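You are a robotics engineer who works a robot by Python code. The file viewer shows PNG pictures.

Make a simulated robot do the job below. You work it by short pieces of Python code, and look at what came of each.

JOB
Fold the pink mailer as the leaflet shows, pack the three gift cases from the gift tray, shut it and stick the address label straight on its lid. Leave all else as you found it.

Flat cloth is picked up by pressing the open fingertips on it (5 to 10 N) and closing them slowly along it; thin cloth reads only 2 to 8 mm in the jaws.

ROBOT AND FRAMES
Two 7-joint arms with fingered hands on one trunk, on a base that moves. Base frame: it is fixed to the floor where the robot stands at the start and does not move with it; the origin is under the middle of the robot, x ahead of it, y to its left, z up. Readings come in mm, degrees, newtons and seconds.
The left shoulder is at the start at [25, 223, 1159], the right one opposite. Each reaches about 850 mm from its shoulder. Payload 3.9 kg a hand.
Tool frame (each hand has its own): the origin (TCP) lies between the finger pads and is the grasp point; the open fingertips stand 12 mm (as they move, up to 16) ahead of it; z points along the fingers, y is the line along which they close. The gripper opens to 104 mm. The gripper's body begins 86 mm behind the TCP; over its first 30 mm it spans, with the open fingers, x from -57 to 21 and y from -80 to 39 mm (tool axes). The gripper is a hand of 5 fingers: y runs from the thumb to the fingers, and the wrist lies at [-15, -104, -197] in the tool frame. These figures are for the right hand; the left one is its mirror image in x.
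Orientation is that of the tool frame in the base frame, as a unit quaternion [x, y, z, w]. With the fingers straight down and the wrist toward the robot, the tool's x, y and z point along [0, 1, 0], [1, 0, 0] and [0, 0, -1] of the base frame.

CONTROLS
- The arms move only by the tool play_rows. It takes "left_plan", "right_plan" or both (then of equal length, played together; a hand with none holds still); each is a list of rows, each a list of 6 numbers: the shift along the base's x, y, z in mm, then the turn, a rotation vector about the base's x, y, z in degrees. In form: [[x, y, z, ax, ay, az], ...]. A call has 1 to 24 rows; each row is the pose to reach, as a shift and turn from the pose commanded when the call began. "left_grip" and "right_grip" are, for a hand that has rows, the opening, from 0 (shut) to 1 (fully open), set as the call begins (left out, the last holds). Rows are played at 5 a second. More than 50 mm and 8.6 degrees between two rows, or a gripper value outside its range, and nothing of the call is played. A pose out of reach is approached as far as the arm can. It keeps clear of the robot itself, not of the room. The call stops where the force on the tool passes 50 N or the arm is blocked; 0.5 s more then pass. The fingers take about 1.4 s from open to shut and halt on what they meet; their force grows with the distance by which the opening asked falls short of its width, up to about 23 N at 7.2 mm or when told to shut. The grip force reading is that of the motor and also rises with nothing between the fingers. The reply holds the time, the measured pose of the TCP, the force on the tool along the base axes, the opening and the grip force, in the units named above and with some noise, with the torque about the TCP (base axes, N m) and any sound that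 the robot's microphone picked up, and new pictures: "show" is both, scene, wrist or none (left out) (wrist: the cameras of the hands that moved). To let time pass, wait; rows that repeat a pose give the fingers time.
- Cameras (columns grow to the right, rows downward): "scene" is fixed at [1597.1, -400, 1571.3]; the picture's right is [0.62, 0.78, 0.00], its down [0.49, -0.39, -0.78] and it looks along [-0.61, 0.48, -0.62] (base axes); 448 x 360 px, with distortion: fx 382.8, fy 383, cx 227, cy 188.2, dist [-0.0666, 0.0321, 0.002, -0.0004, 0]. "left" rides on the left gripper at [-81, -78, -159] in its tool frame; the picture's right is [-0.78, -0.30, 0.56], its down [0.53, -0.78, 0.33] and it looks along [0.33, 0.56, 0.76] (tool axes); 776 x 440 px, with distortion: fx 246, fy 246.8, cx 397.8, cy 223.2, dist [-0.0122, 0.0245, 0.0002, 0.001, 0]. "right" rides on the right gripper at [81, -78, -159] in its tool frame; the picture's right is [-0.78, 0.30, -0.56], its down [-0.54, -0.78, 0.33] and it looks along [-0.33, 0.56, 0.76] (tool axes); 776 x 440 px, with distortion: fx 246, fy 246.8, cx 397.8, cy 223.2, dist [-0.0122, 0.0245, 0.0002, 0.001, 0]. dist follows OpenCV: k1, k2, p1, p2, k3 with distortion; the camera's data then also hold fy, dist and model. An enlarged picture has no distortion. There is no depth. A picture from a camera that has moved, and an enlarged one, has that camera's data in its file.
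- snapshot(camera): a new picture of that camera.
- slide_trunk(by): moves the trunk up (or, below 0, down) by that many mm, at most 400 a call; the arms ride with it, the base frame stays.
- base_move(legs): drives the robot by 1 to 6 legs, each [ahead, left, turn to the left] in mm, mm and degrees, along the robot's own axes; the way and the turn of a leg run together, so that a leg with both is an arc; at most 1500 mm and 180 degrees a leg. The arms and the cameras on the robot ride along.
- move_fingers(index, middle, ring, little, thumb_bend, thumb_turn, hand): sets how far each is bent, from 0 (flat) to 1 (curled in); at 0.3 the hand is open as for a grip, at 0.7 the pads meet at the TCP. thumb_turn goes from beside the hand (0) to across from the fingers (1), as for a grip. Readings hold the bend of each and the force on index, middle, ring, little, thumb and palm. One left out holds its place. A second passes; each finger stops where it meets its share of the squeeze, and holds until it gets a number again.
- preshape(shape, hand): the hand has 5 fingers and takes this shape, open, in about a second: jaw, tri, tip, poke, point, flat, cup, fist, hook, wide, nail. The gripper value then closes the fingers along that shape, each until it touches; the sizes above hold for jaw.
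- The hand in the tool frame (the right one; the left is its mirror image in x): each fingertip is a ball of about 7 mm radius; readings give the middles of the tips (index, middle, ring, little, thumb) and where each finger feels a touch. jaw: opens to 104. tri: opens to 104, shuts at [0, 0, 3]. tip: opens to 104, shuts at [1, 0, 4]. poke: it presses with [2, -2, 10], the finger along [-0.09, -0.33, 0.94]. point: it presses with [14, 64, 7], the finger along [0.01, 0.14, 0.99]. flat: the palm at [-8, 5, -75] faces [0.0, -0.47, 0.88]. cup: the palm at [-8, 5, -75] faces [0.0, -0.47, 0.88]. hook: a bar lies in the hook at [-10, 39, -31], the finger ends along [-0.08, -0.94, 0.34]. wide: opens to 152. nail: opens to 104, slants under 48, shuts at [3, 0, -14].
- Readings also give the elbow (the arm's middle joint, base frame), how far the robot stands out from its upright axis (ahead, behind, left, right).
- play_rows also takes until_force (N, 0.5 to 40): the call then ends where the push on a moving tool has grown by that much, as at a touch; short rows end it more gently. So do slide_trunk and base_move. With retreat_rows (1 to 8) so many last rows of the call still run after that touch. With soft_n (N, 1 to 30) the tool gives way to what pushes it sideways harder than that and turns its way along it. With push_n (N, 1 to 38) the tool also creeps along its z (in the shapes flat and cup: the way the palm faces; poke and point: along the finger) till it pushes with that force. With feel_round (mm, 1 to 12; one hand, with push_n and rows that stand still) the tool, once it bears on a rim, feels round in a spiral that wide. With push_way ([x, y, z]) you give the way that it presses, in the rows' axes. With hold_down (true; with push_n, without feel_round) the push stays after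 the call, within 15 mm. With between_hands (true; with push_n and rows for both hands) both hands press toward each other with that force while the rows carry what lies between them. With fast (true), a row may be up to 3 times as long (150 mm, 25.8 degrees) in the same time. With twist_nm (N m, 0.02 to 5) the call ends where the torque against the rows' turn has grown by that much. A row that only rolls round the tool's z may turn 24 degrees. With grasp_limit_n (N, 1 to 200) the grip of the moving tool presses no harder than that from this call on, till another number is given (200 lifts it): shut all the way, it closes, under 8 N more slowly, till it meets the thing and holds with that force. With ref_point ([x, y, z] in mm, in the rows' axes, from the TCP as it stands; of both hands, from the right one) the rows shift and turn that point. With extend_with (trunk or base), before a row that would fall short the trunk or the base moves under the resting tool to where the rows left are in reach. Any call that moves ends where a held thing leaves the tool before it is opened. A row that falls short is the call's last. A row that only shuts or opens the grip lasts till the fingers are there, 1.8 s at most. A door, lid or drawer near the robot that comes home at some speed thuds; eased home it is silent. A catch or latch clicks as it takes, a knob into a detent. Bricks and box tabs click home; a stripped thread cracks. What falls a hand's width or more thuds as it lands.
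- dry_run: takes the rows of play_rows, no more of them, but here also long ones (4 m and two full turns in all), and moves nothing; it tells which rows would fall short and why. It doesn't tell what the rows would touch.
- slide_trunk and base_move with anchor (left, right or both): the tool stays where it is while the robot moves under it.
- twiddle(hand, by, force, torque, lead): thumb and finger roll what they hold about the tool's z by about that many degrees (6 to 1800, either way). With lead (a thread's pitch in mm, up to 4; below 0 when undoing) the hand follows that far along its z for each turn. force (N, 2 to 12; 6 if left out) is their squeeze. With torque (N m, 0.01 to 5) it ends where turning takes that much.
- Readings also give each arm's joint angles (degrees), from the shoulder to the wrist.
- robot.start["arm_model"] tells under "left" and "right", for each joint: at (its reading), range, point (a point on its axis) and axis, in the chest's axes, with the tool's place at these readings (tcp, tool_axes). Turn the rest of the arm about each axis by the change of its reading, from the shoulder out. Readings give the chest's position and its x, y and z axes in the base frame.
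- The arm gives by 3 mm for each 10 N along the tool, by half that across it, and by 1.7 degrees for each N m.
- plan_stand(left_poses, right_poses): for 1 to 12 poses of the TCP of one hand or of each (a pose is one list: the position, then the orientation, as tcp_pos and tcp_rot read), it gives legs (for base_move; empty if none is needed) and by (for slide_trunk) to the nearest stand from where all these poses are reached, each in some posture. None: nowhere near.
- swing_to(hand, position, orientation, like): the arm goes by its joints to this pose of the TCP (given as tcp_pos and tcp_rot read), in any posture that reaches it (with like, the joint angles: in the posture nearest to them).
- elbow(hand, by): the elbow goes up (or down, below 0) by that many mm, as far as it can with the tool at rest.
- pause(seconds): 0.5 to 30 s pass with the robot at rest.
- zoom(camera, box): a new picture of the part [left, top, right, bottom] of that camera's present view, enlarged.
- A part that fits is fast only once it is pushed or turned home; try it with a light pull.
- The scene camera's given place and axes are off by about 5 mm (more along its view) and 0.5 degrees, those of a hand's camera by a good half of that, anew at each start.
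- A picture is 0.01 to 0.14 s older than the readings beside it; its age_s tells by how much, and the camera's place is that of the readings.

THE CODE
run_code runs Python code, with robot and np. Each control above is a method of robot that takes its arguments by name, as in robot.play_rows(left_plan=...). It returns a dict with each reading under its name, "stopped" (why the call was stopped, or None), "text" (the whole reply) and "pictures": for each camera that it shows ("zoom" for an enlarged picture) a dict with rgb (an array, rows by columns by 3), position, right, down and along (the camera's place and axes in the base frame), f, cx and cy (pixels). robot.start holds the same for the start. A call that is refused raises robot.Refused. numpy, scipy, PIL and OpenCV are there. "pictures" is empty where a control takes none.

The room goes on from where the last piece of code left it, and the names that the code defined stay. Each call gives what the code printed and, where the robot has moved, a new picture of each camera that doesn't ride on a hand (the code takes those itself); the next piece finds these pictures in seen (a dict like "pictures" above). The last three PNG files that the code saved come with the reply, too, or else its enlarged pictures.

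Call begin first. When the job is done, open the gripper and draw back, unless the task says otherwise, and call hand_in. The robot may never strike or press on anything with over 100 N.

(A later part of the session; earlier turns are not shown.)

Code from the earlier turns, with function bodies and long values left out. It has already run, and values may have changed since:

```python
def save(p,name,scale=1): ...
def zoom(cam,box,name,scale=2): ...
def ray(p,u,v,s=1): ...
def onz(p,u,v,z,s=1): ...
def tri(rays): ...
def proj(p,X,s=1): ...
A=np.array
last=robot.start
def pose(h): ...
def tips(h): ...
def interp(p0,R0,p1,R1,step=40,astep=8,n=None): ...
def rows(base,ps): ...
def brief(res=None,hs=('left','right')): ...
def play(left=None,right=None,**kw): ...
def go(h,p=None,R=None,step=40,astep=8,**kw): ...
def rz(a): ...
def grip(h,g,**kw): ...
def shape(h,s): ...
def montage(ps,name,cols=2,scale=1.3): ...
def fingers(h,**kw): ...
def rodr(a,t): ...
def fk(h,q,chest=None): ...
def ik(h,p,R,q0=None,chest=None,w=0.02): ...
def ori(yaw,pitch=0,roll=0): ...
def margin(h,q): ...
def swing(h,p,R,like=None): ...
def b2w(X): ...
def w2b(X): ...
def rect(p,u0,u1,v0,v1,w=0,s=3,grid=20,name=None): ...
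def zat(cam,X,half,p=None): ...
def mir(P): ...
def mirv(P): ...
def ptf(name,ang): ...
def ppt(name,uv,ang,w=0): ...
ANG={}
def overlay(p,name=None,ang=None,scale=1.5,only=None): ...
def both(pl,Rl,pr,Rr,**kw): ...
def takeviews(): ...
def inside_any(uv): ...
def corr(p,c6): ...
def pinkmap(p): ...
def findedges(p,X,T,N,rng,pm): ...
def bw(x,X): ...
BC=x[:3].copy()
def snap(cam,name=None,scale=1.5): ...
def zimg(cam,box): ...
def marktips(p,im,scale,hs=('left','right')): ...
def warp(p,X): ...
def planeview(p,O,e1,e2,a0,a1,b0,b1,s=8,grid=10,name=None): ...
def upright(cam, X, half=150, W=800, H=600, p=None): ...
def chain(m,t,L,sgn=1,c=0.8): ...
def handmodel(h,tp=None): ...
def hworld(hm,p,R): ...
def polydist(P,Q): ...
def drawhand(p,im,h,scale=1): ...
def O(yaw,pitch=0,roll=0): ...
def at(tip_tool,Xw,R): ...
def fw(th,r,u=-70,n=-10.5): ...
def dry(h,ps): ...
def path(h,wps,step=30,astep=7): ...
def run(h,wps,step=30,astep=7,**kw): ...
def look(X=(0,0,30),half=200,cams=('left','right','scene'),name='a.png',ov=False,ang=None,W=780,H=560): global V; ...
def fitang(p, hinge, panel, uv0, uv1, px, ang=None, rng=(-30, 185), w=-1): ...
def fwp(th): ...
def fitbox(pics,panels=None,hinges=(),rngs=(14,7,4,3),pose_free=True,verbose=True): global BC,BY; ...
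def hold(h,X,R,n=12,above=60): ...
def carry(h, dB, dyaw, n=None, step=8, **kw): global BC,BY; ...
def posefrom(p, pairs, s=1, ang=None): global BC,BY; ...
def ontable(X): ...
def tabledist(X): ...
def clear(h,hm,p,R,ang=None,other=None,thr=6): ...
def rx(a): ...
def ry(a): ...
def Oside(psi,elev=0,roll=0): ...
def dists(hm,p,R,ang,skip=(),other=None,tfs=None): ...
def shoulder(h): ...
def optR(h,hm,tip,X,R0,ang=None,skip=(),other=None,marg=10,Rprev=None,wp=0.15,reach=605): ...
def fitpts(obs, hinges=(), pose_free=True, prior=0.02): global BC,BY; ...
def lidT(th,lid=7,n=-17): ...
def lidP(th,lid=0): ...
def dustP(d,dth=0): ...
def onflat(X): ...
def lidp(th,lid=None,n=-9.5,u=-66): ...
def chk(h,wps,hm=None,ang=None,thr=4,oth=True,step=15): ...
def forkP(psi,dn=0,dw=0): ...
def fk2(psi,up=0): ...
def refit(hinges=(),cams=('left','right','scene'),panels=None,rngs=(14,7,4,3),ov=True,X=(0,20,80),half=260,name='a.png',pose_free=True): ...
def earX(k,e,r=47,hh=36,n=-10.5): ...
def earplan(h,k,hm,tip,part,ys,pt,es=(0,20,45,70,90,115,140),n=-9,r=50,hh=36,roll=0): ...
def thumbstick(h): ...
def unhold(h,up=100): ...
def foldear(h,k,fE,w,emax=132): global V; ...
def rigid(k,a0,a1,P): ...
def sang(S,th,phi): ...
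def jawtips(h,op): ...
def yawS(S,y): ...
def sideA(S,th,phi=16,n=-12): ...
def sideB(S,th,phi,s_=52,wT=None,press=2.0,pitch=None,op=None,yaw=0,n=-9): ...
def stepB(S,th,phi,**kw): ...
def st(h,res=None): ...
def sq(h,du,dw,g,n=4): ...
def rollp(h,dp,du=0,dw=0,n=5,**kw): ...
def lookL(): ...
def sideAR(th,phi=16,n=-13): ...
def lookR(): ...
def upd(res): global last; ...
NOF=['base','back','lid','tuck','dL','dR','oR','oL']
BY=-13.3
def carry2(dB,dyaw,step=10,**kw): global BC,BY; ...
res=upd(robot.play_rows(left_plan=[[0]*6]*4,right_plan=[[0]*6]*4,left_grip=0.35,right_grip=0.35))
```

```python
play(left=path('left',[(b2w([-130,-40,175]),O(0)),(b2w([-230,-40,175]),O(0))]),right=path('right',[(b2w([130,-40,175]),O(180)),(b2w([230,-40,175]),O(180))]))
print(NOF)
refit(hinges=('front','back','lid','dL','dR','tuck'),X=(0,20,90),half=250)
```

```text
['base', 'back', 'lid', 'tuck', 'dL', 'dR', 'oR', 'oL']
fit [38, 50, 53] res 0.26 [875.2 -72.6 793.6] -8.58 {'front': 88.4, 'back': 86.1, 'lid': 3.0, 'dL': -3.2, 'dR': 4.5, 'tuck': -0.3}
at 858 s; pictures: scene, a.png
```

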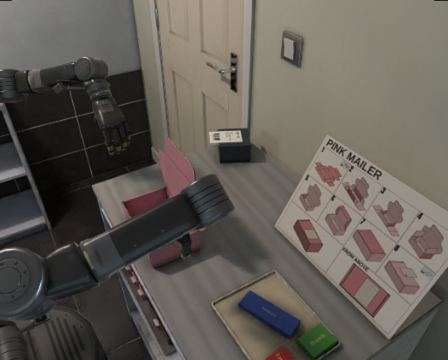

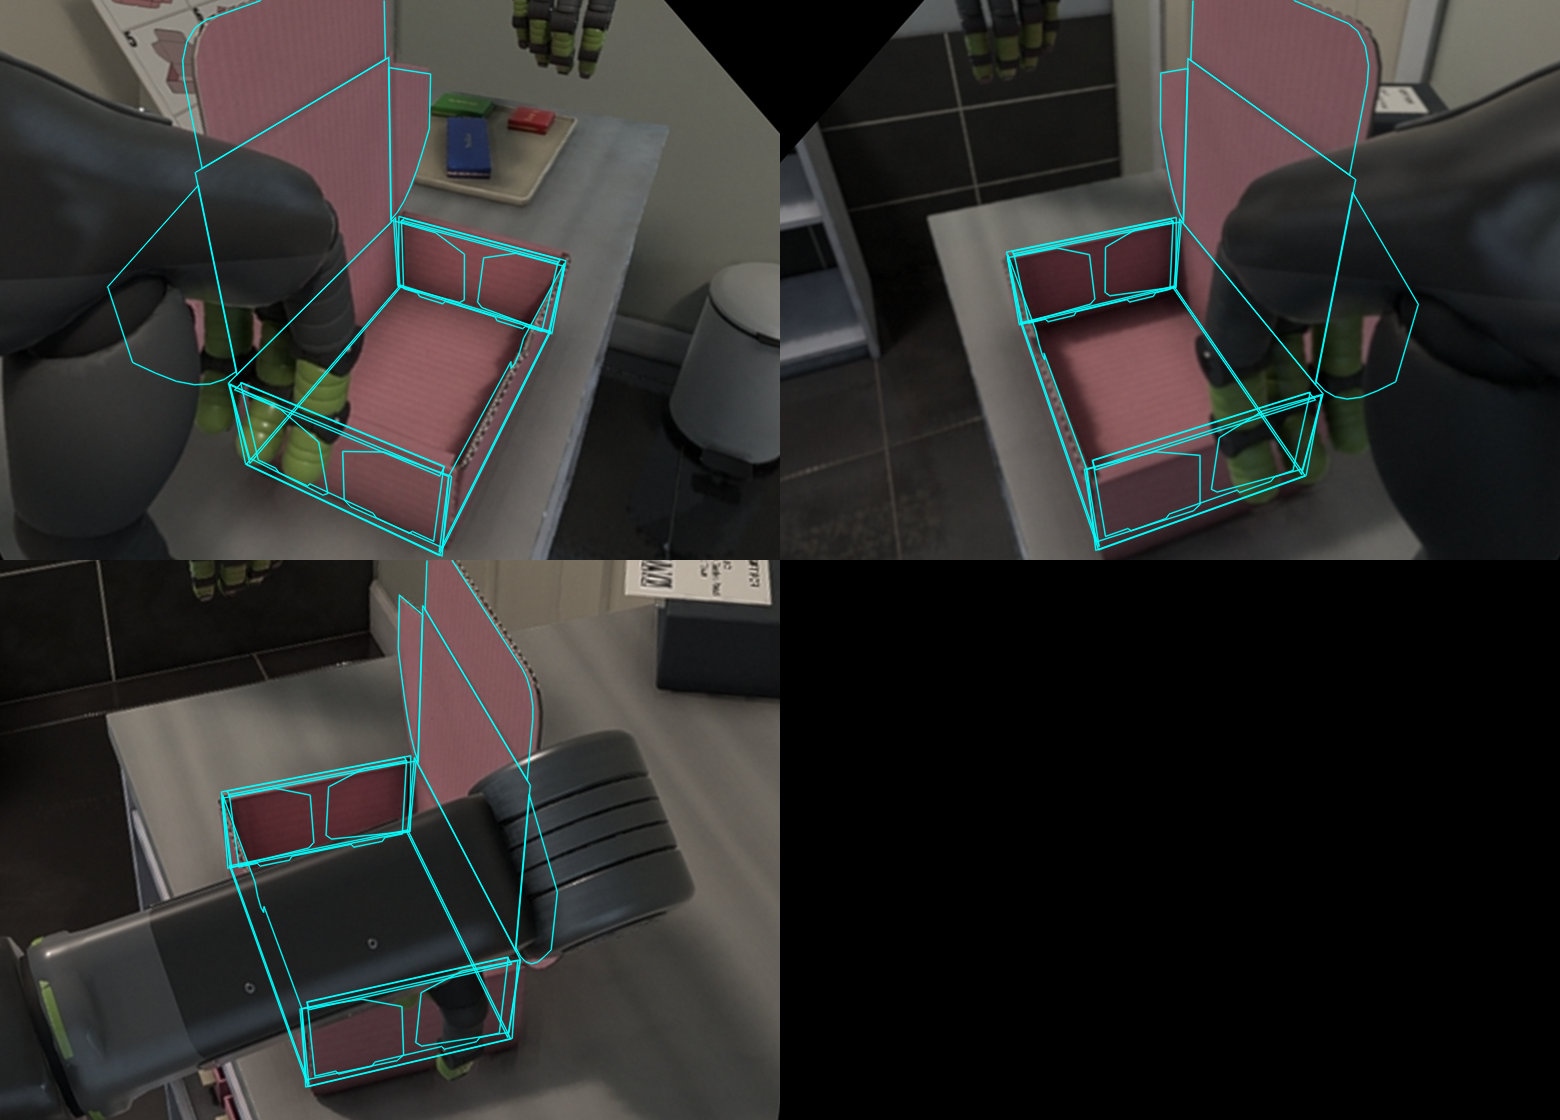

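```python
def drive(x,y,hd,**kw):
    X,Y,H=last['robot x, y, heading']; d=rz(-H).apply([x-X,y-Y,0])
    res=upd(robot.base_move(legs=[[float(d[0]),float(d[1]),float(hd-H)]],**kw)); print(res['stopped'],last['robot x, y, heading'],pose('left')[0],pose('right')[0]); return res
drive(860,-560,83.6,anchor='both')
drive(1000,-572,83.6,anchor='left')
print(last['left_joint angles'],last['right_joint angles'])
```

```text
None [859.4, -566.5, 83.4] [647.9 -86.  969.5] [1105.  -138.2  969. ]
None [998.2, -569.3, 83.6] [647.2 -85.6 969. ] [1242.6 -141.6  969.4]
[53.4, 61.9, -43.7, 72.4, 107.7, -93.5, -83.9] [50.8, 42.8, -40.8, 92.2, 91.9, -87.2, -53.4]
at 866 s; pictures: scene
```

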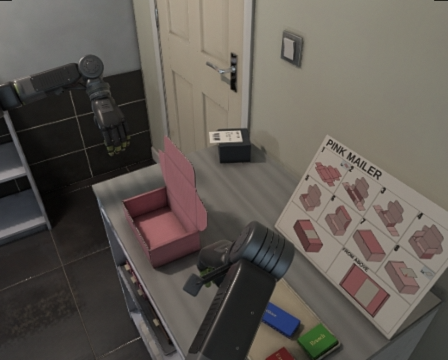

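```python
refit(hinges=('front','back','lid','dL','dR','tuck'),X=(0,20,90),half=250)
a=zimg('scene',[300,185,375,255]); b=zimg('scene',[340,215,430,300]); c=zimg('scene',[285,205,335,260]); d=zimg('scene',[335,255,400,325])
montage([a,b,c,d],'b.png',2,1.2)
```

```text
fit [43, 68, 55] res 0.17 [879.9 -66.7 793.6] -7.62 {'front': 80.0, 'back': 88.5, 'lid': 2.0, 'dL': -3.4, 'dR': 3.4, 'tuck': -0.9}
at 866 s; pictures: a.png, b.png
```

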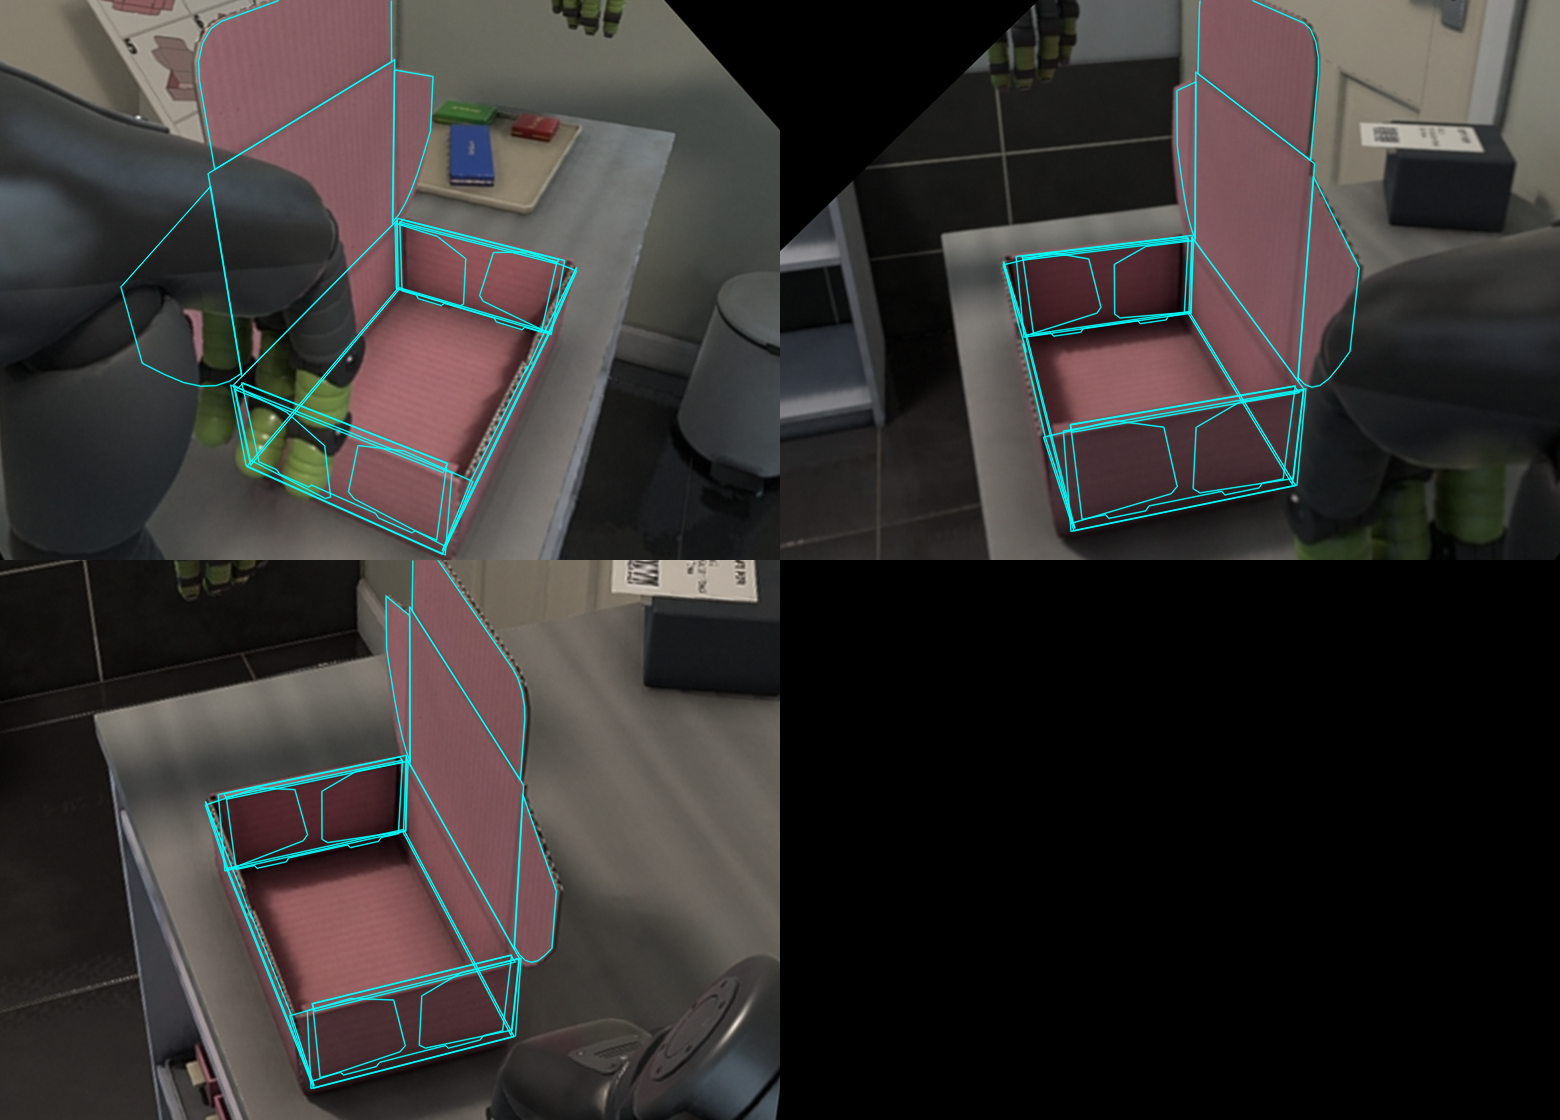

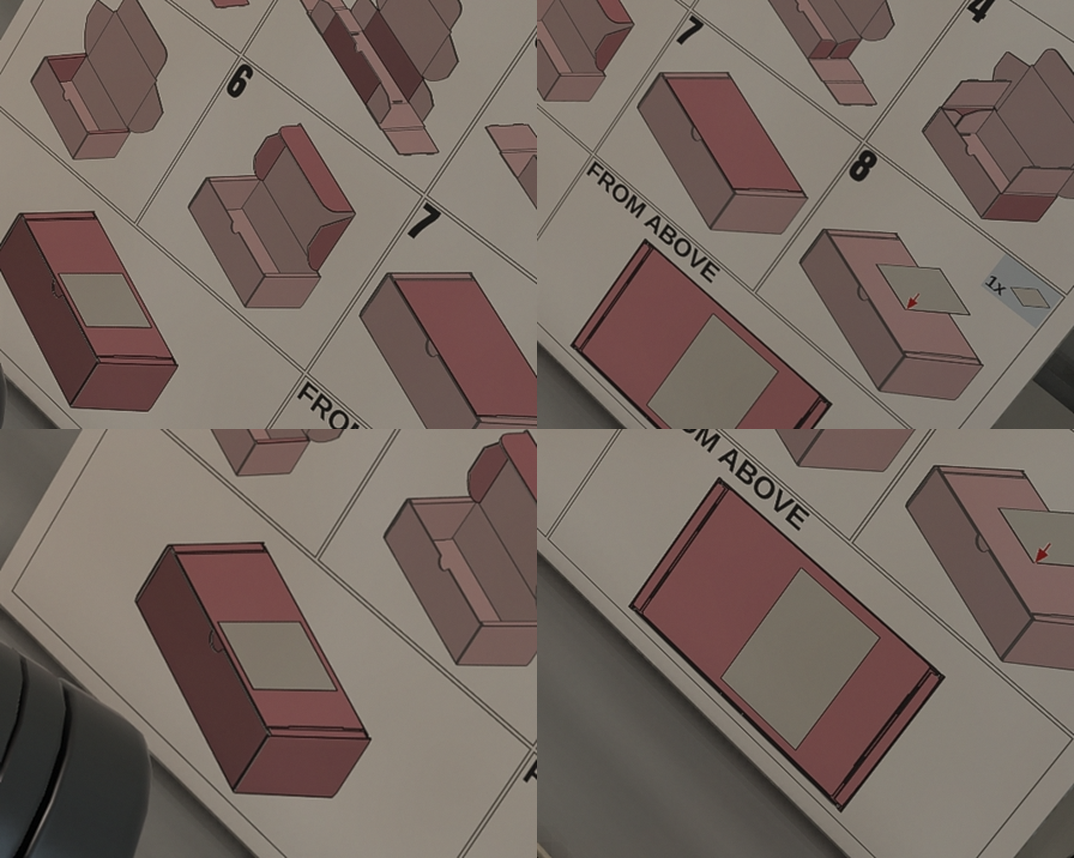

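```python
ANG.update(front=88)
dry('right',path('right',[(A([1230,-150,960.]),ori(84))],150,30))
go('right',[1230,-150,960],ori(84),right_grip=1.0)
upd(robot.pause(seconds=0.5))
G1=upright('right',[1320,-10,810],190,1000,750)
go('right',[1440,-130,960],ori(120))
upd(robot.pause(seconds=0.5))
G2=upright('right',[1320,-10,810],190,1000,750)
save(G1,'a.png');save(G2,'b.png'); print(last['right_joint angles'])
```

```text
every row is in reach
[36.0, 63.2, -28.0, 91.1, 83.3, -66.3, -24.6]
at 872 s; pictures: scene, a.png, b.png
```

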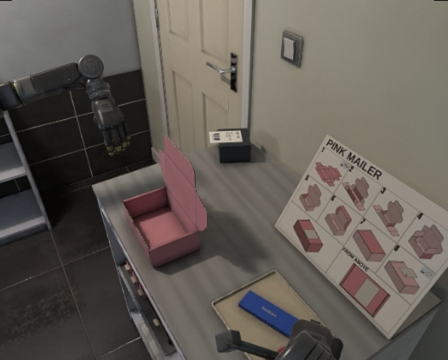

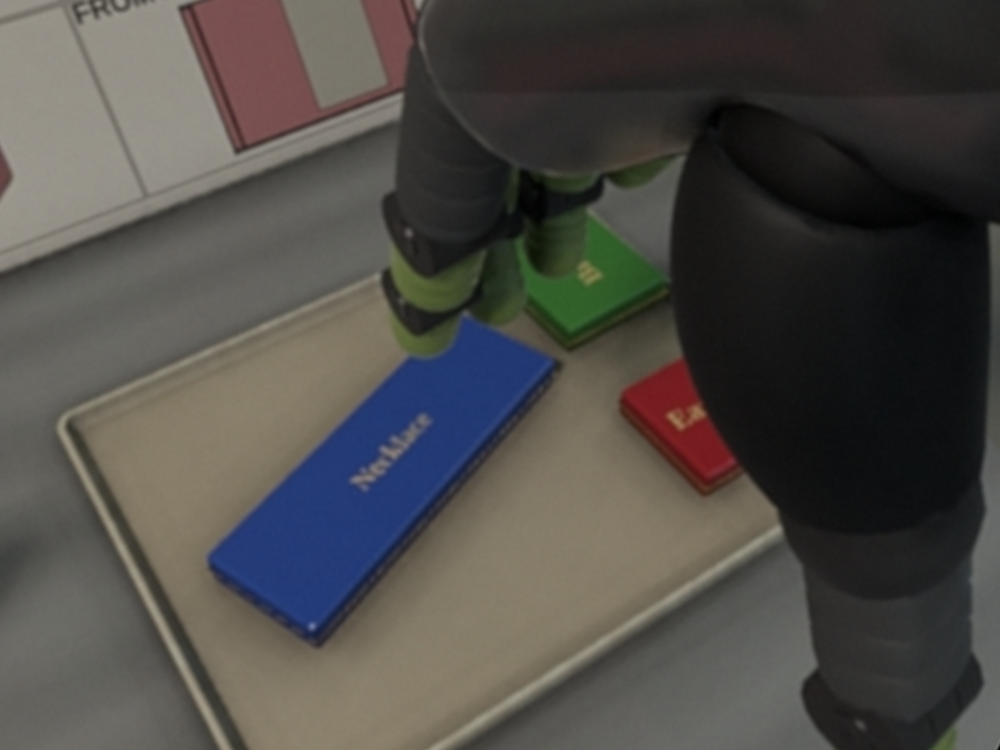

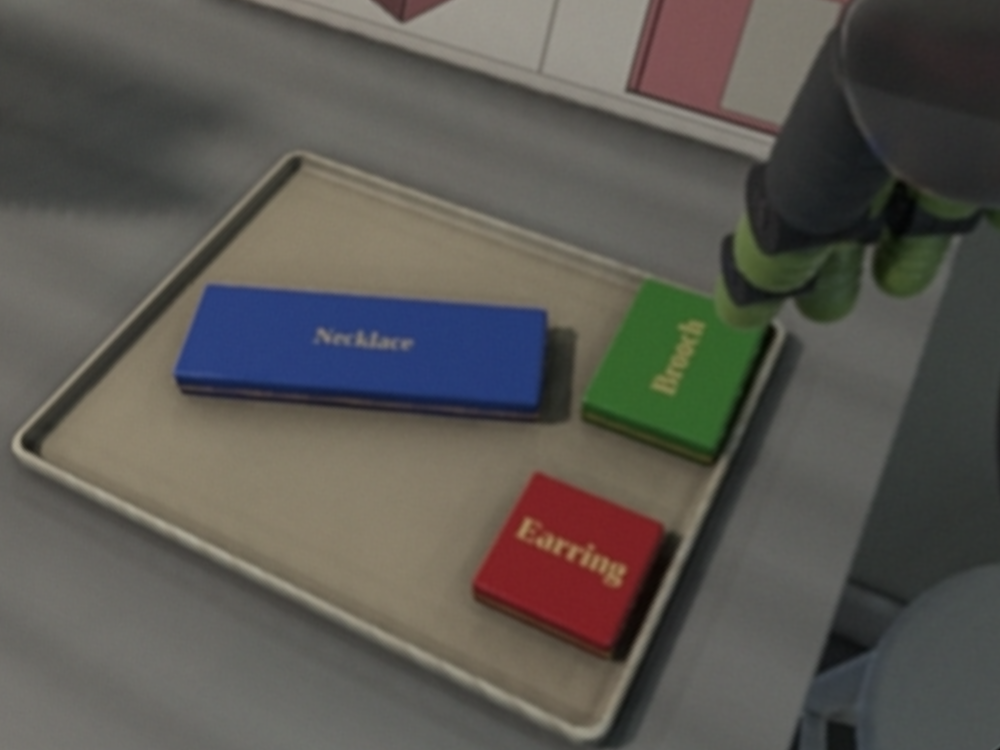

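```python
for n,a,b in [('b LF',(208,560),(207,286)),('b LN',(314,632),(175,376)),('b RN',(560,360),(540,405)),('b RF',(465,315),(548,311)),('g NL',(570,337),(582,403)),('g NR',(668,280),(716,453)),('r FL',(621,398),(537,473)),('r NL',(706,480),(474,586)),('tray FL',(60,418),(294,153)),('b LN bottom',(317,646),(181,394)),('r NL bot',(706,494),(476,599))]:
    print(n,*tri([ray(G1,*a),ray(G2,*b)]))
print(G1['position'],G2['position'])
```

```text
b LF [1193.4  -11.1  811.8] [0.2, 0.2]
b LN [1205.5  -55.1  811. ] [0.1, 0.1]
b RN [1339.9  -21.5  814.4] [0.4, 0.4]
b RF [1327.7   21.4  814.8] [1.3, 1.3]
g NL [1353.4  -12.6  810.9] [0.4, 0.4]
g NR [1405.1  -16.3  811.6] [0.4, 0.4]
r FL [1347.8  -46.8  809.3] [0.6, 0.6]
r NL [1343.2  -94.5  809.8] [0.4, 0.4]
tray FL [1183.5   81.2  806.3] [0.5, 0.5]
b LN bottom [1205.5  -55.   800.6] [0.6, 0.6]
r NL bot [1344.   -95.2  801.8] [0.3, 0.3]
[1143.2 -218.8 1117.9] [1406.2 -236.4 1120.2]
at 872 s; pictures: none, as the robot has not moved
```

```python
for n,pts,z in [('blue',[(207,286),(175,376),(540,405),(548,311)],812),('green',[(582,403),(716,453),(773,322),(647,278)],811),('red',[(537,473),(474,586),(610,648),(665,522)],809.5),('tray',[(294,153),(14,447),(598,743),(789,333)],806.3)]:
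    P=A([onz(G2,*q,z) for q in pts]); e=np.roll(P,-1,0)-P
    print(n,P[:,:2].tolist(),'c',P.mean(0),'len',np.linalg.norm(e,axis=1),'dir',np.degrees(np.arctan2(e[:,1],e[:,0])))
go('right',[1300,-200,900],ori(75,20)); upd(robot.pause(seconds=0.5))
G3=upright('right',[1330,-20,810],150,1000,750); save(G3,'a.png')
```

```text
blue [[1193.4728766660382, -10.949248421154891], [1206.1429124243193, -55.54392527167391], [1339.358830994759, -19.33828143437941], [1326.8852749691719, 25.423235472367395]] c [1266.5  -15.1  812. ] len [ 46.4 138.   46.5 138.3] dir [ -74.1   15.2  105.6 -164.7]
green [[1353.3942094084668, -12.221121408005331], [1405.0901248166767, -16.31831613765985], [1411.4930234953551, 52.400244564532755], [1358.517274321915, 57.65738282638958]] c [1382.1   20.4  811. ] len [51.9 69.  53.2 70.1] dir [ -4.5  84.7 174.3 -94.2]
red [[1347.8013500966508, -46.15557758015194], [1343.1713672007827, -94.83344667706697], [1391.2204865718566, -99.45871887569356], [1395.4390130033314, -49.24118351419963]] c [1369.4  -72.4  809.5] len [48.9 48.3 50.4 47.7] dir [-95.4  -5.5  85.2 176.3]
tray [[1183.756253446713, 80.42510298240731], [1165.177899260268, -101.52485234646272], [1396.5609241558082, -128.15336906682379], [1418.6901711020412, 53.32301191606578]] c [1291.   -24.   806.3] len [182.9 232.9 182.8 236.5] dir [-95.8  -6.6  83.  173.4]
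at 875 s; pictures: scene, a.png
```

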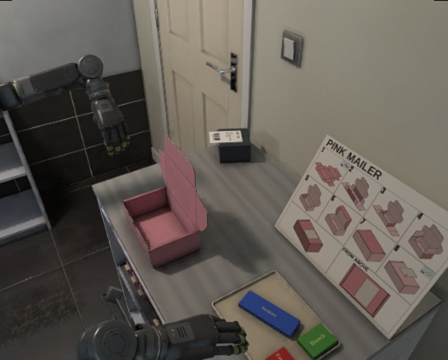

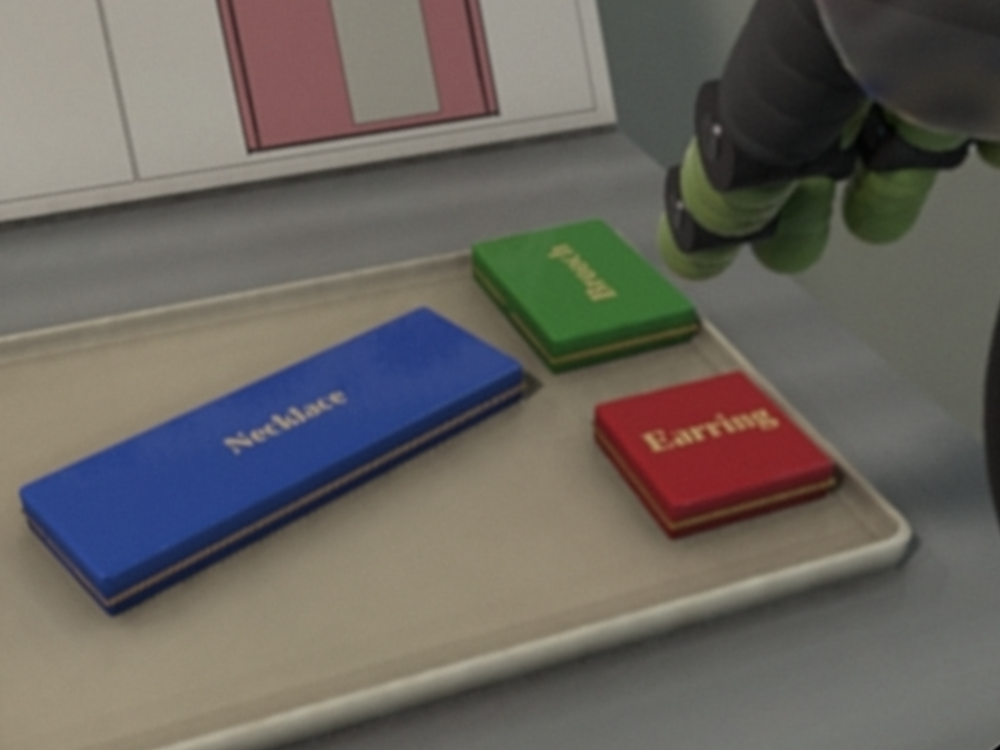

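```python
for n,a,b in [('b LF',(21,487),(207,286)),('b LN',(103,587),(175,376)),('b RN',(526,368),(540,405)),('b RF',(423,306),(548,311)),('g NL',(554,349),(582,403)),('g NR',(699,308),(716,453)),('g FL',(472,245),(647,278)),('g FR',(601,219),(773,322)),('r FL',(594,406),(537,473)),('r NL',(671,512),(474,586)),('r NR',(837,464),(610,648)),('r FR',(741,372),(665,522)),('tray NR',(913,528),(598,743))]:
    print(n,*tri([ray(G3,*a),ray(G2,*b)]))
# vertical edges: bottom heights
def zat_xy(p,px,xy):
    o,d=ray(p,*px); t=((A(xy)-o[:2])@d[:2])/(d[:2]@d[:2]); return o+t*d
print(zat_xy(G3,(112,616),[1206,-55.5]),zat_xy(G3,(556,373),[1353.4,-12.4]),zat_xy(G3,(674,538),[1343.2,-94.7]))
print(zat_xy(G3,(103,587),[1206,-55.5]),zat_xy(G3,(554,349),[1353.4,-12.4]),zat_xy(G3,(671,512),[1343.2,-94.7]))
```

```text
b LF [1192.8  -10.2  811.1] [0.1, 0.1]
b LN [1203.4  -53.1  807.2] [0.4, 0.4]
b RN [1339.2  -18.3  809.3] [0.8, 0.8]
b RF [1326.3   27.3  810. ] [0.1, 0.1]
g NL [1353.3  -10.7  807.7] [0.8, 0.8]
g NR [1405.1  -15.8  810.4] [0.1, 0.1]
g FL [1358.7   57.5  810.6] [0.5, 0.5]
g FR [1411.3   55.   808.8] [0.5, 0.5]
r FL [1347.6  -45.6  808.9] [0.1, 0.1]
r NL [1342.5  -93.4  806.6] [0.1, 0.1]
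r NR [1391.4 -100.   809.9] [0.4, 0.4]
r FR [1395.8  -50.1  809.4] [0.9, 0.9]
tray NR [1396.2 -126.9  804.8] [0.7, 0.7]
[1203.9  -55.3  798.7] [1353.8  -12.6  799. ] [1343.3  -94.8  798.4]
[1203.4  -55.3  808.6] [1353.1  -12.2  808. ] [1342.1  -93.9  807.1]
at 875 s; pictures: none, as the robot has not moved
```

```python
GB=A([1266,-14,0.]); Rb=ori(105.3)
pg=GB+Rb.apply([5,0,0])
run('right',[(pg+[0,-40,900],ori(95,10)),(pg+[0,0,860],Rb)],right_grip=0.62); upd(robot.pause(seconds=0.7))
print(last['right_fingertips'],last['right_opening'])
ANG.update(front=88,back=88,lid=1,dL=-3,dR=2,tuck=0); BC=A([879.5,-70,793.6]); BY=-7.3
for op in (47,58):
    hm=handmodel('right',jawtips('right',op))
    for X,y in [((0,15,13),90),((0,20,13),90),((38,-22,13),180),((48,-22,13),180)]: print(op,X,clear('right',hm,b2w(X),O(y),thr=10))
for op in (70,78):
    hm=handmodel('right',jawtips('right',op))
    for X,y in [((-38,-22,13),180),((-30,-22,13),180)]: print(op,X,clear('right',hm,b2w(X),O(y),thr=10))
q=upright('right',GB+[0,0,810],130,1000,750); save(q,'a.png')
```

```text
[[5.9, 38.5, 3.6], [-11.2, 39.0, 3.9], [-27.1, 40.2, 0.4], [-42.0, 42.2, -12.8], [0.0, -40.4, 2.4]] 65.6
47 (0, 15, 13) index/base:2 middle/base:2 ring/base:6 thumb/base:2 indexP/back:-2 indexM/back:-1 index/back:3 middleP/back:-7 middleM/back:-6 middle/back:0 ringP/back:-2 ringM/back:-1 ring/back:1 littleP/back:8 littleM/back:7 little/back:7 indexP/lid:4 middleP/lid:2 ringP/lid:4 ringM/lid:7 littleP/lid:8 littleM/lid:9 index/table:4 middle/table:4 ring/table:8 thumb/table:4
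47 (0, 20, 13) index/base:2 middle/base:2 ring/base:6 thumb/base:2 indexP/back:-7 indexM/back:-6 index/back:-2 middleP/back:-8 middleM/back:-8 middle/back:-5 ringP/back:-7 ringM/back:-6 ring/back:-4 littleP/back:3 littleM/back:2 little/back:2 indexP/lid:-1 indexM/lid:9 palm/lid:7 middleP/lid:-3 ringP/lid:0 ringM/lid:6 littleP/lid:3 littleM/lid:4 index/table:4 middle/table:4 ring/table:8 thumb/table:4
47 (38, -22, 13) index/base:2 middle/base:2 ring/base:6 thumb/base:2 index/table:4 middle/table:4 ring/table:8 thumb/table:4
47 (48, -22, 13) index/base:2 middle/base:2 ring/base:6 thumb/base:2 thenar/eFR:9 thenar/oR:9 thenar/bR:2 thumbM/bR:4 thenar/iR:2 thumbM/iR:4 thumb/iR:9 index/table:4 middle/table:4 ring/table:8 thumb/table:4
58 (0, 15, 13) index/base:2 middle/base:2 ring/base:6 thumb/base:2 indexP/back:-4 indexM/back:-3 index/back:-1 middleP/back:-10 middleM/back:-9 middle/back:-5 ringP/back:-4 ringM/back:-3 ring/back:-2 littleP/back:6 littleM/back:3 little/back:4 indexP/lid:3 indexM/lid:10 middleP/lid:0 middleM/lid:9 ringP/lid:2 ringM/lid:6 littleP/lid:6 littleM/lid:7 index/table:4 middle/table:4 ring/table:8 thumb/table:4
58 (0, 20, 13) index/base:2 middle/base:2 ring/base:6 thumb/base:2 indexP/back:-9 indexM/back:-8 index/back:-6 middleP/back:-10 middleM/back:-8 middle/back:-7 ringP/back:-9 ringM/back:-8 ring/back:-7 littleP/back:1 littleM/back:-2 little/back:-1 indexP/lid:-2 indexM/lid:8 palm/lid:7 middleP/lid:-5 middleM/lid:9 ringP/lid:-2 ringM/lid:4 littleP/lid:2 littleM/lid:3 index/table:4 middle/table:4 ring/table:8 thumb/table:4
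58 (38, -22, 13) index/base:2 middle/base:2 ring/base:6 thumb/base:2 index/table:4 middle/table:4 ring/table:8 thumb/table:4
58 (48, -22, 13) index/base:2 middle/base:2 ring/base:6 thumb/base:2 thenar/eFR:7 thumbM/eFR:9 thenar/oR:7 thumbM/oR:9 thenar/bR:0 thumbM/bR:2 thenar/iR:0 thumbM/iR:2 thumb/iR:5 index/table:4 middle/table:4 ring/table:8 thumb/table:4
70 (-38, -22, 13) index/base:2 middle/base:2 ring/base:6 thumb/base:2 indexP/eFL:8 indexM/eFL:9 index/eFL:10 middleP/eFL:3 middleM/eFL:4 middle/eFL:7 indexP/oL:10 middleP/oL:4 middleM/oL:5 middle/oL:8 ringP/oL:10 ringM/oL:10 indexP/bL:10 middleP/bL:6 middleM/bL:10 ringP/bL:9 ringM/bL:10 indexP/iL:4 indexM/iL:5 index/iL:5 middleP/iL:-2 middleM/iL:-1 middle/iL:2 ringP/iL:3 ringM/iL:4 ring/iL:4 little/iL:10 index/table:4 middle/table:4 ring/table:8 thumb/table:4
70 (-30, -22, 13) index/base:2 middle/base:2 ring/base:6 thumb/base:2 middleP/iL:6 middleM/iL:7 middle/iL:10 index/table:4 middle/table:4 ring/table:8 thumb/table:4
78 (-38, -22, 13) index/base:2 middle/base:2 ring/base:6 thumb/base:2 indexP/eFL:7 indexM/eFL:7 index/eFL:7 middleP/eFL:2 middleM/eFL:3 middle/eFL:4 ringM/eBL:9 ring/eBL:9 indexP/oL:9 indexM/oL:9 index/oL:9 middleP/oL:3 middleM/oL:4 middle/oL:5 ringP/oL:9 ringM/oL:7 ring/oL:8 indexP/bL:9 middleP/bL:5 middleM/bL:9 ringP/bL:8 ringM/bL:9 indexP/iL:2 indexM/iL:2 index/iL:3 middleP/iL:-3 middleM/iL:-2 middle/iL:-1 ringP/iL:2 ringM/iL:1 ring/iL:2 little/iL:6 index/table:4 middle/table:4 ring/table:8 thumb/table:4
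78 (-30, -22, 13) index/base:2 middle/base:2 ring/base:6 thumb/base:2 middleP/iL:5 middleM/iL:6 middle/iL:7 ringM/iL:9 ring/iL:10 index/table:4 middle/table:4 ring/table:8 thumb/table:4
at 878 s; pictures: scene, a.png
```

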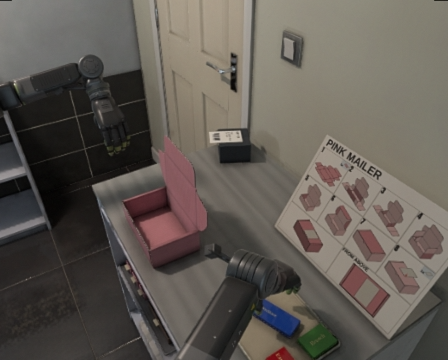

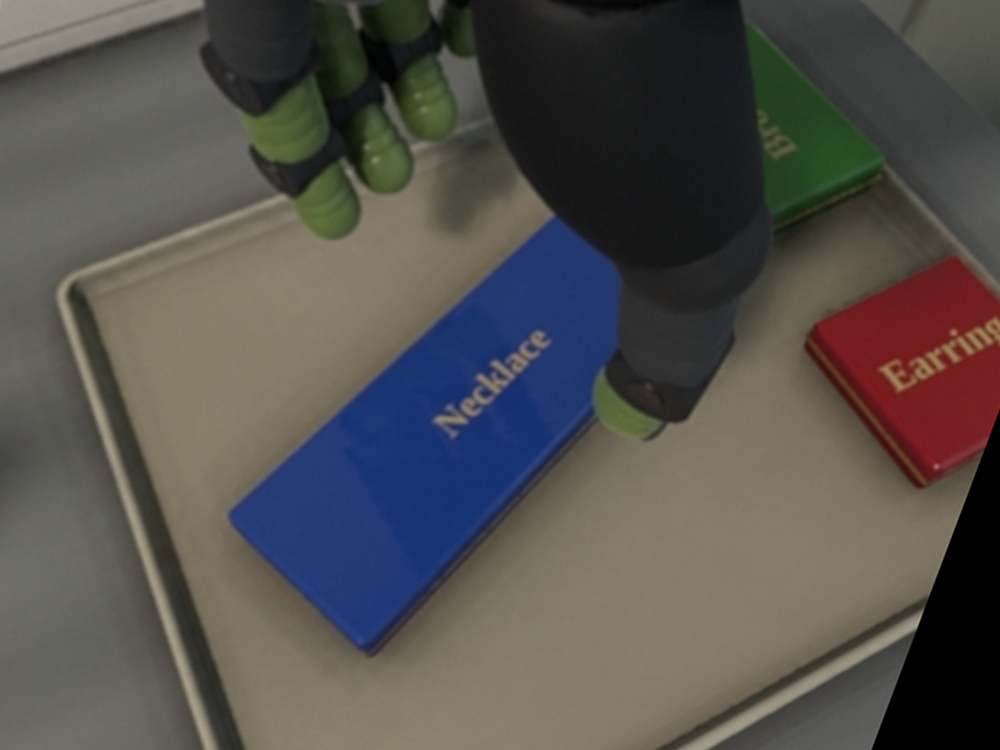

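```python
go('right',pg+[0,0,826],Rb,step=12)
res=go('right',pg+[0,0,803],Rb,step=2.5,until_force=2); print(res['stopped'],pose('right')[0],last['right_contact_force'],last['right_finger forces'],tips('right')[:,2])
```

```text
stopped in row 10 (right hand): the force on the tool changed by as much as was asked; the commanded pose now lies on the row's line, as far along as the tool got [1261.8  -14.3  806.4] [-0.5, -0.6, -0.1] [0.4, 0.1, 0.1, 0.0, 0.1, 0.0] [802.9 802.6 806.1 819.3 803.9]
at 882 s; pictures: scene
```

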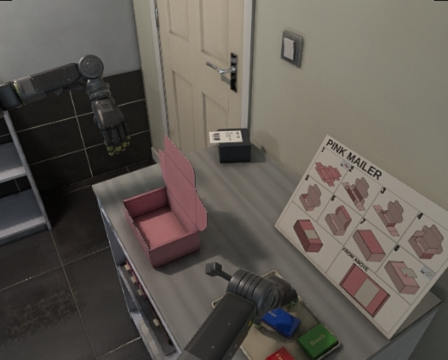

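```python
go('right',pose('right')[0]+[0,0,1.2],Rb)
res=upd(robot.play_rows(right_plan=[[0]*6]*3,right_grip=0.2,grasp_limit_n=10)); upd(robot.pause(seconds=0.5)); brief(res,('right',))
zg=pose('right')[0][2]
res=go('right',pose('right')[0]+[0,0,30],Rb,step=8); brief(res,('right',))
q=upright('right',pose('right')[0],130,1000,750); save(q,'a.png')
```

```text
t=885 stopped=None
 right p=[1262.1, -14.6, 807.3] F=[-0.5, -0.5, -1.2] open=41.4 ff=[5.1, 3.2, 1.3, 0.0, 9.4, 0.1]
t=886 stopped=None
 right p=[1262.7, -15.3, 837.2] F=[-0.6, 0.1, -0.4] open=41.2 ff=[5.2, 3.1, 1.4, 0.0, 9.5, 0.0]
at 886 s; pictures: scene, a.png
```

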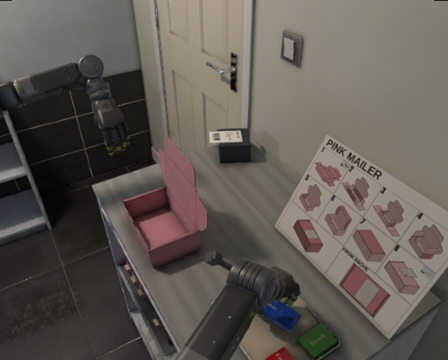

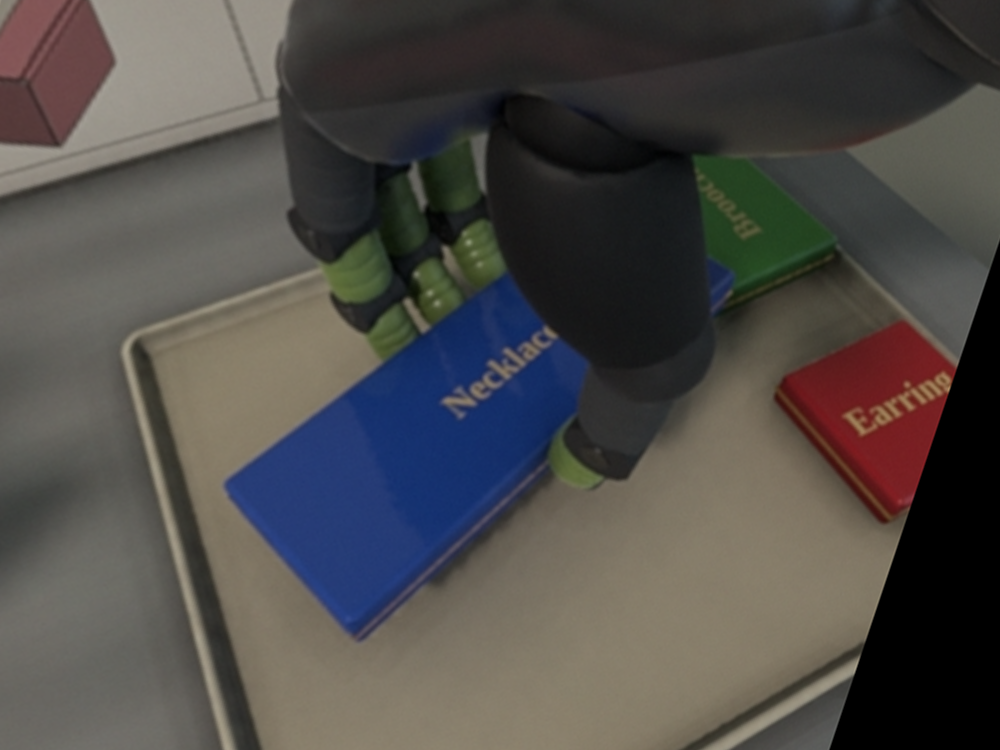

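```python
wps=[(pose('right')[0]*[1,1,0]+[0,-10,905],Rb),(b2w([220,-10,115]),O(90)),(b2w([-5,-3,115]),O(90))]
chk('right',wps)
res=run('right',wps,step=25); brief(res,('right',)); upd(robot.pause(seconds=0.5))
look((0,0,50),200,ov=True)
```

```text
every row is in reach
t=891 stopped=None
 right p=[872.6, -73.4, 908.4] F=[-0.2, -0.4, -0.9] open=41.8 ff=[5.2, 2.8, 1.6, 0.1, 9.6, 0.0]
at 892 s; pictures: scene, a.png
```

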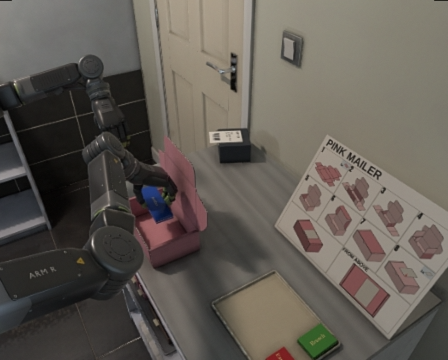

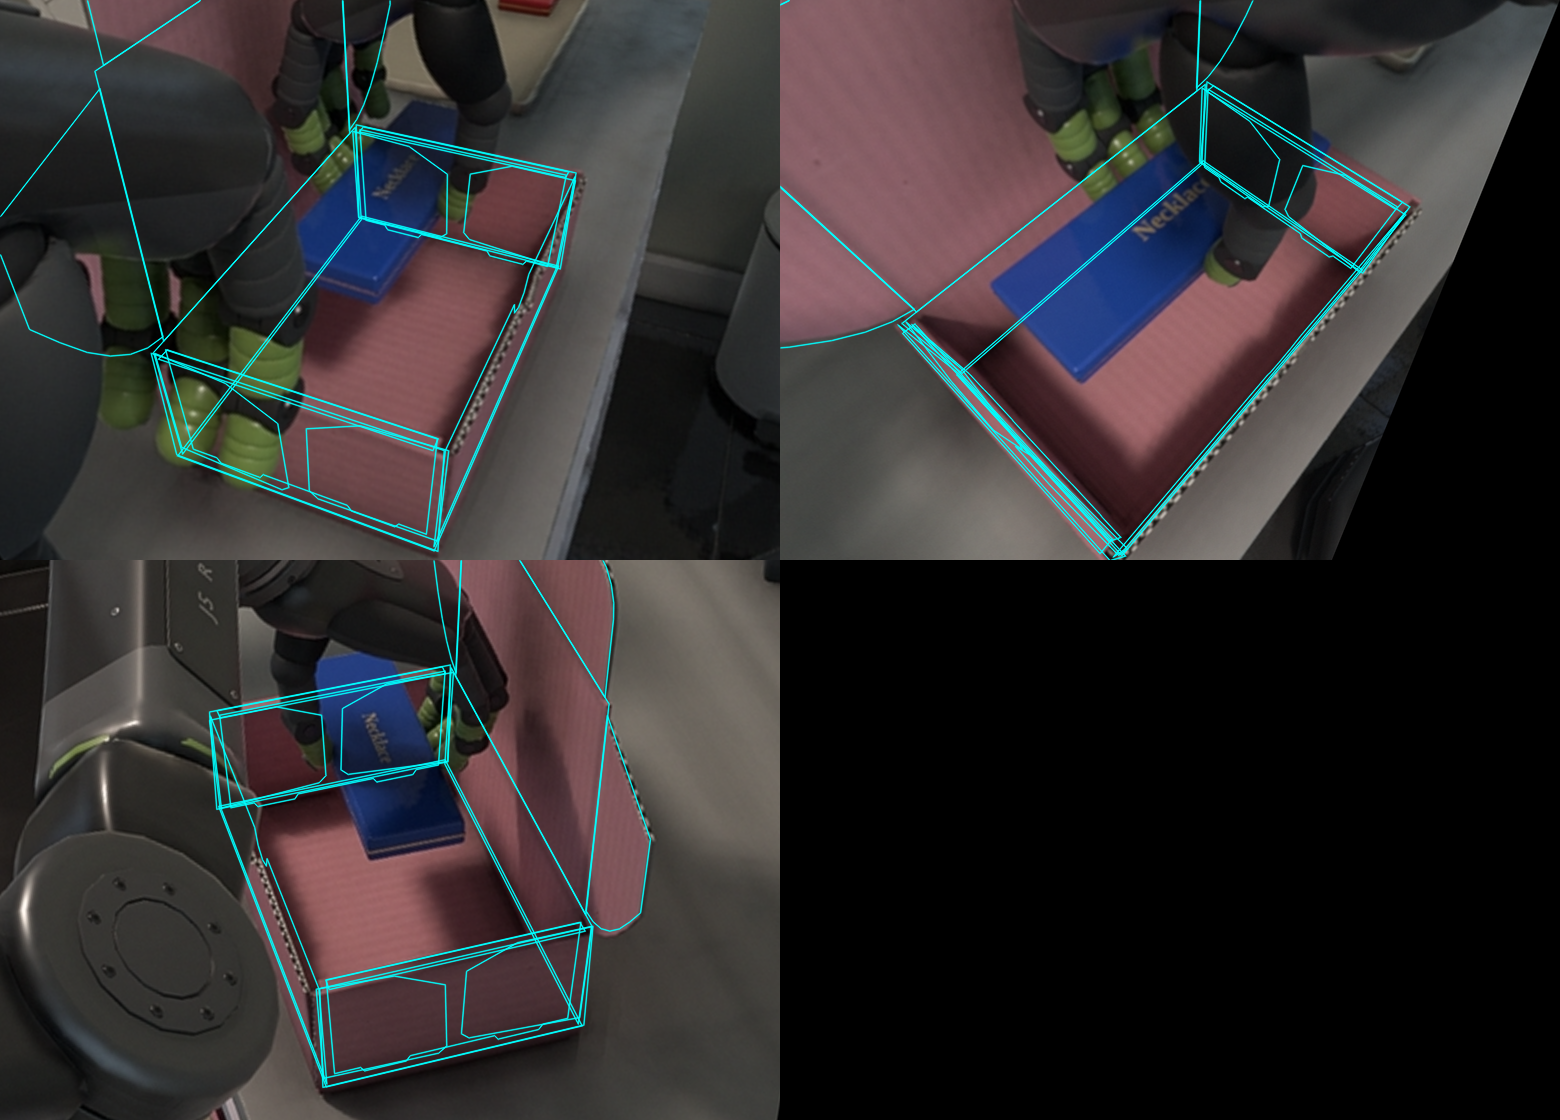

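```python
go('right',b2w([-5,0,26]),O(90),step=15)
res=go('right',b2w([-5,0,7]),O(90),step=2.5,until_force=2); st('right',res)
res=upd(robot.play_rows(right_plan=[[0]*6]*3,right_grip=0.54)); upd(robot.pause(seconds=0.4)); brief(res,('right',))
go('right',b2w([-5,0,50]),O(90),step=10)
look((0,0,10),160,cams=('right','scene'),ov=False)
```

```text
r tcp [-4.1 -0.5 13.3] F [-0.2, 0.9, 0.3] ff [5.0, 3.4, 1.2, 0.0, 9.4, 0.0] stopped in row 7 (right hand): the force on the tool changed by as much as was asked; the commanded pose now lies on the row's line, as far along as the tool got {'stopped in row 7 (right hand)': "the force on the tool changed by as much as was asked; the commanded pose now lies on the row's line, as far along as the tool got"}
Traceback (most recent call last):
  File "code127", line 3, in <module>
    res=upd(robot.play_rows(right_plan=[[0]*6]*3,right_grip=0.54)); upd(robot.pause(seconds=0.4)); brief(res,('right',))
                                                                        ~~~~~~~~~~~^^^^^^^^^^^^^
Refused: 0.4 is not a number from 0.5 to 30
at 897 s; pictures: scene
```

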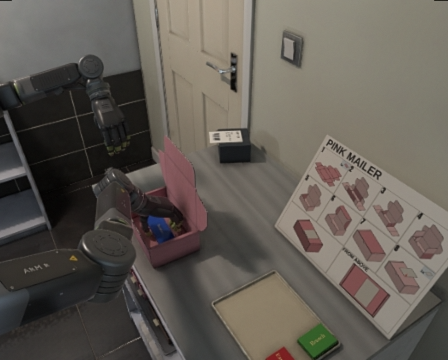

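```python
brief(None,('right',))
go('right',b2w([-3,0,50]),O(90),step=10)
fingers('right',index=0.85,middle=0.85,ring=0.85,little=0.85); upd(robot.pause(seconds=0.6)); print(last['right_fingertips'],last['right_bend'])
look((0,0,10),160,cams=('right','scene'),ov=False)
```

```text
t=897 stopped=None
 right p=[875.4, -70.2, 806.8] F=[0.6, -0.6, 0.2] open=56.4 ff=[0.0, 0.0, 0.0, 0.0, 0.0, 0.1]
[[5.7, 2.7, -1.3], [-11.0, 5.8, -6.5], [-27.0, 5.9, -7.9], [-40.7, 7.1, -13.1], [0.1, -36.2, 3.3]] [0.73, 0.73, 0.73, 0.71, 0.55, 1.0]
at 900 s; pictures: scene, a.png
```

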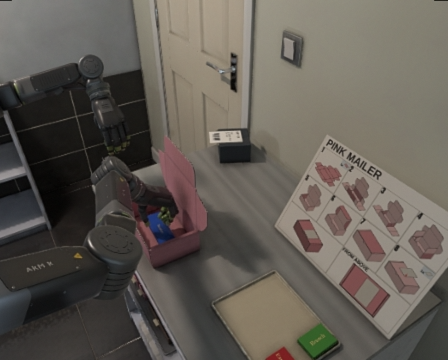

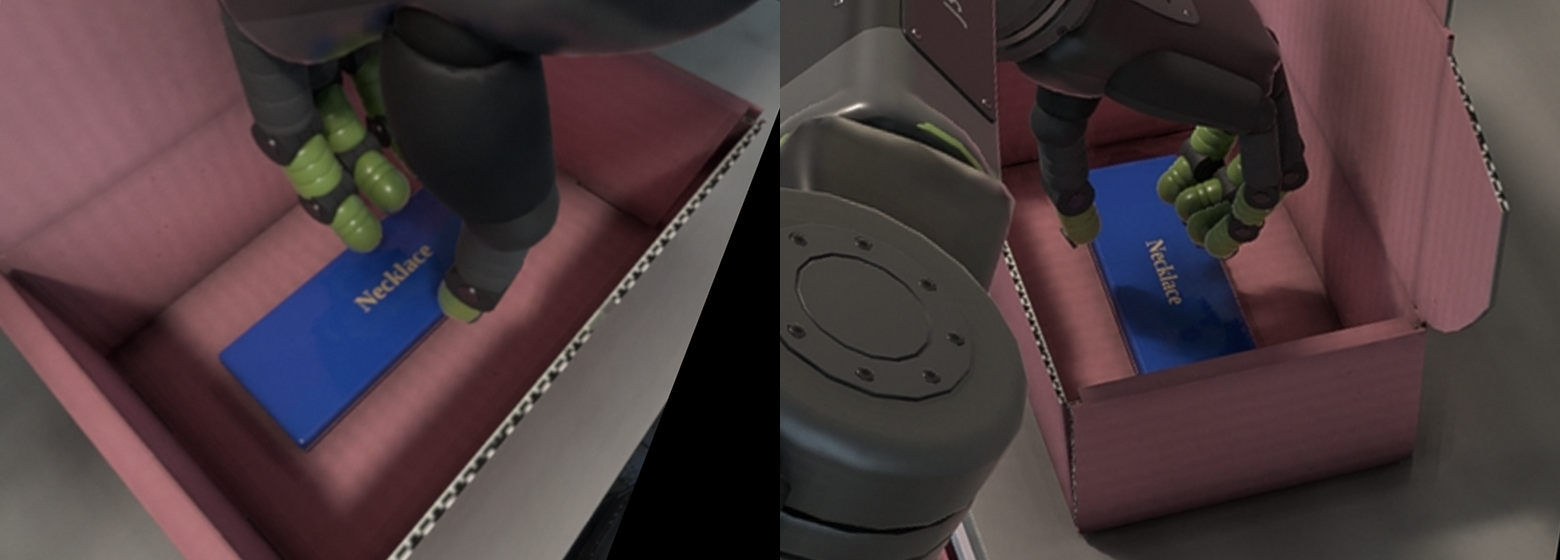

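```python
fingers('right',index=0.95,middle=0.95,ring=0.95,little=0.95); upd(robot.pause(seconds=2)); print(last['right_fingertips'],last['right_bend'],last['right_finger forces'])
p=V['right']; P=A([w2b(onz(p,*q,793.6+13)) for q in [(219,356),(301,442)]]); print(P)
hm=handmodel('right')
for v in (0,10,20,25): print(v,clear('right',hm,b2w([0,v,13]),O(90),thr=8))
```

```text
[[3.6, -16.0, -22.6], [-10.4, -16.8, -39.5], [-23.9, -19.8, -42.0], [-33.1, -17.7, -34.2], [0.6, -36.3, 3.5]] [0.83, 0.9, 0.9, 0.84, 0.42, 1.0] [0.0, 0.1, 0.0, 0.1, 0.1, 0.0]
[[-68.9  23.7  13. ]
 [-69.8 -22.4  13. ]]
0 thumb/base:2 thumb/table:4
10 thumb/base:2 thumb/table:4
20 thumb/base:2 palm/lid:7 thumb/table:4
25 thumb/base:2 indexP/back:7 middleP/back:8 indexP/lid:4 palm/lid:2 middleP/lid:5 thumb/table:4
at 904 s; pictures: scene
```

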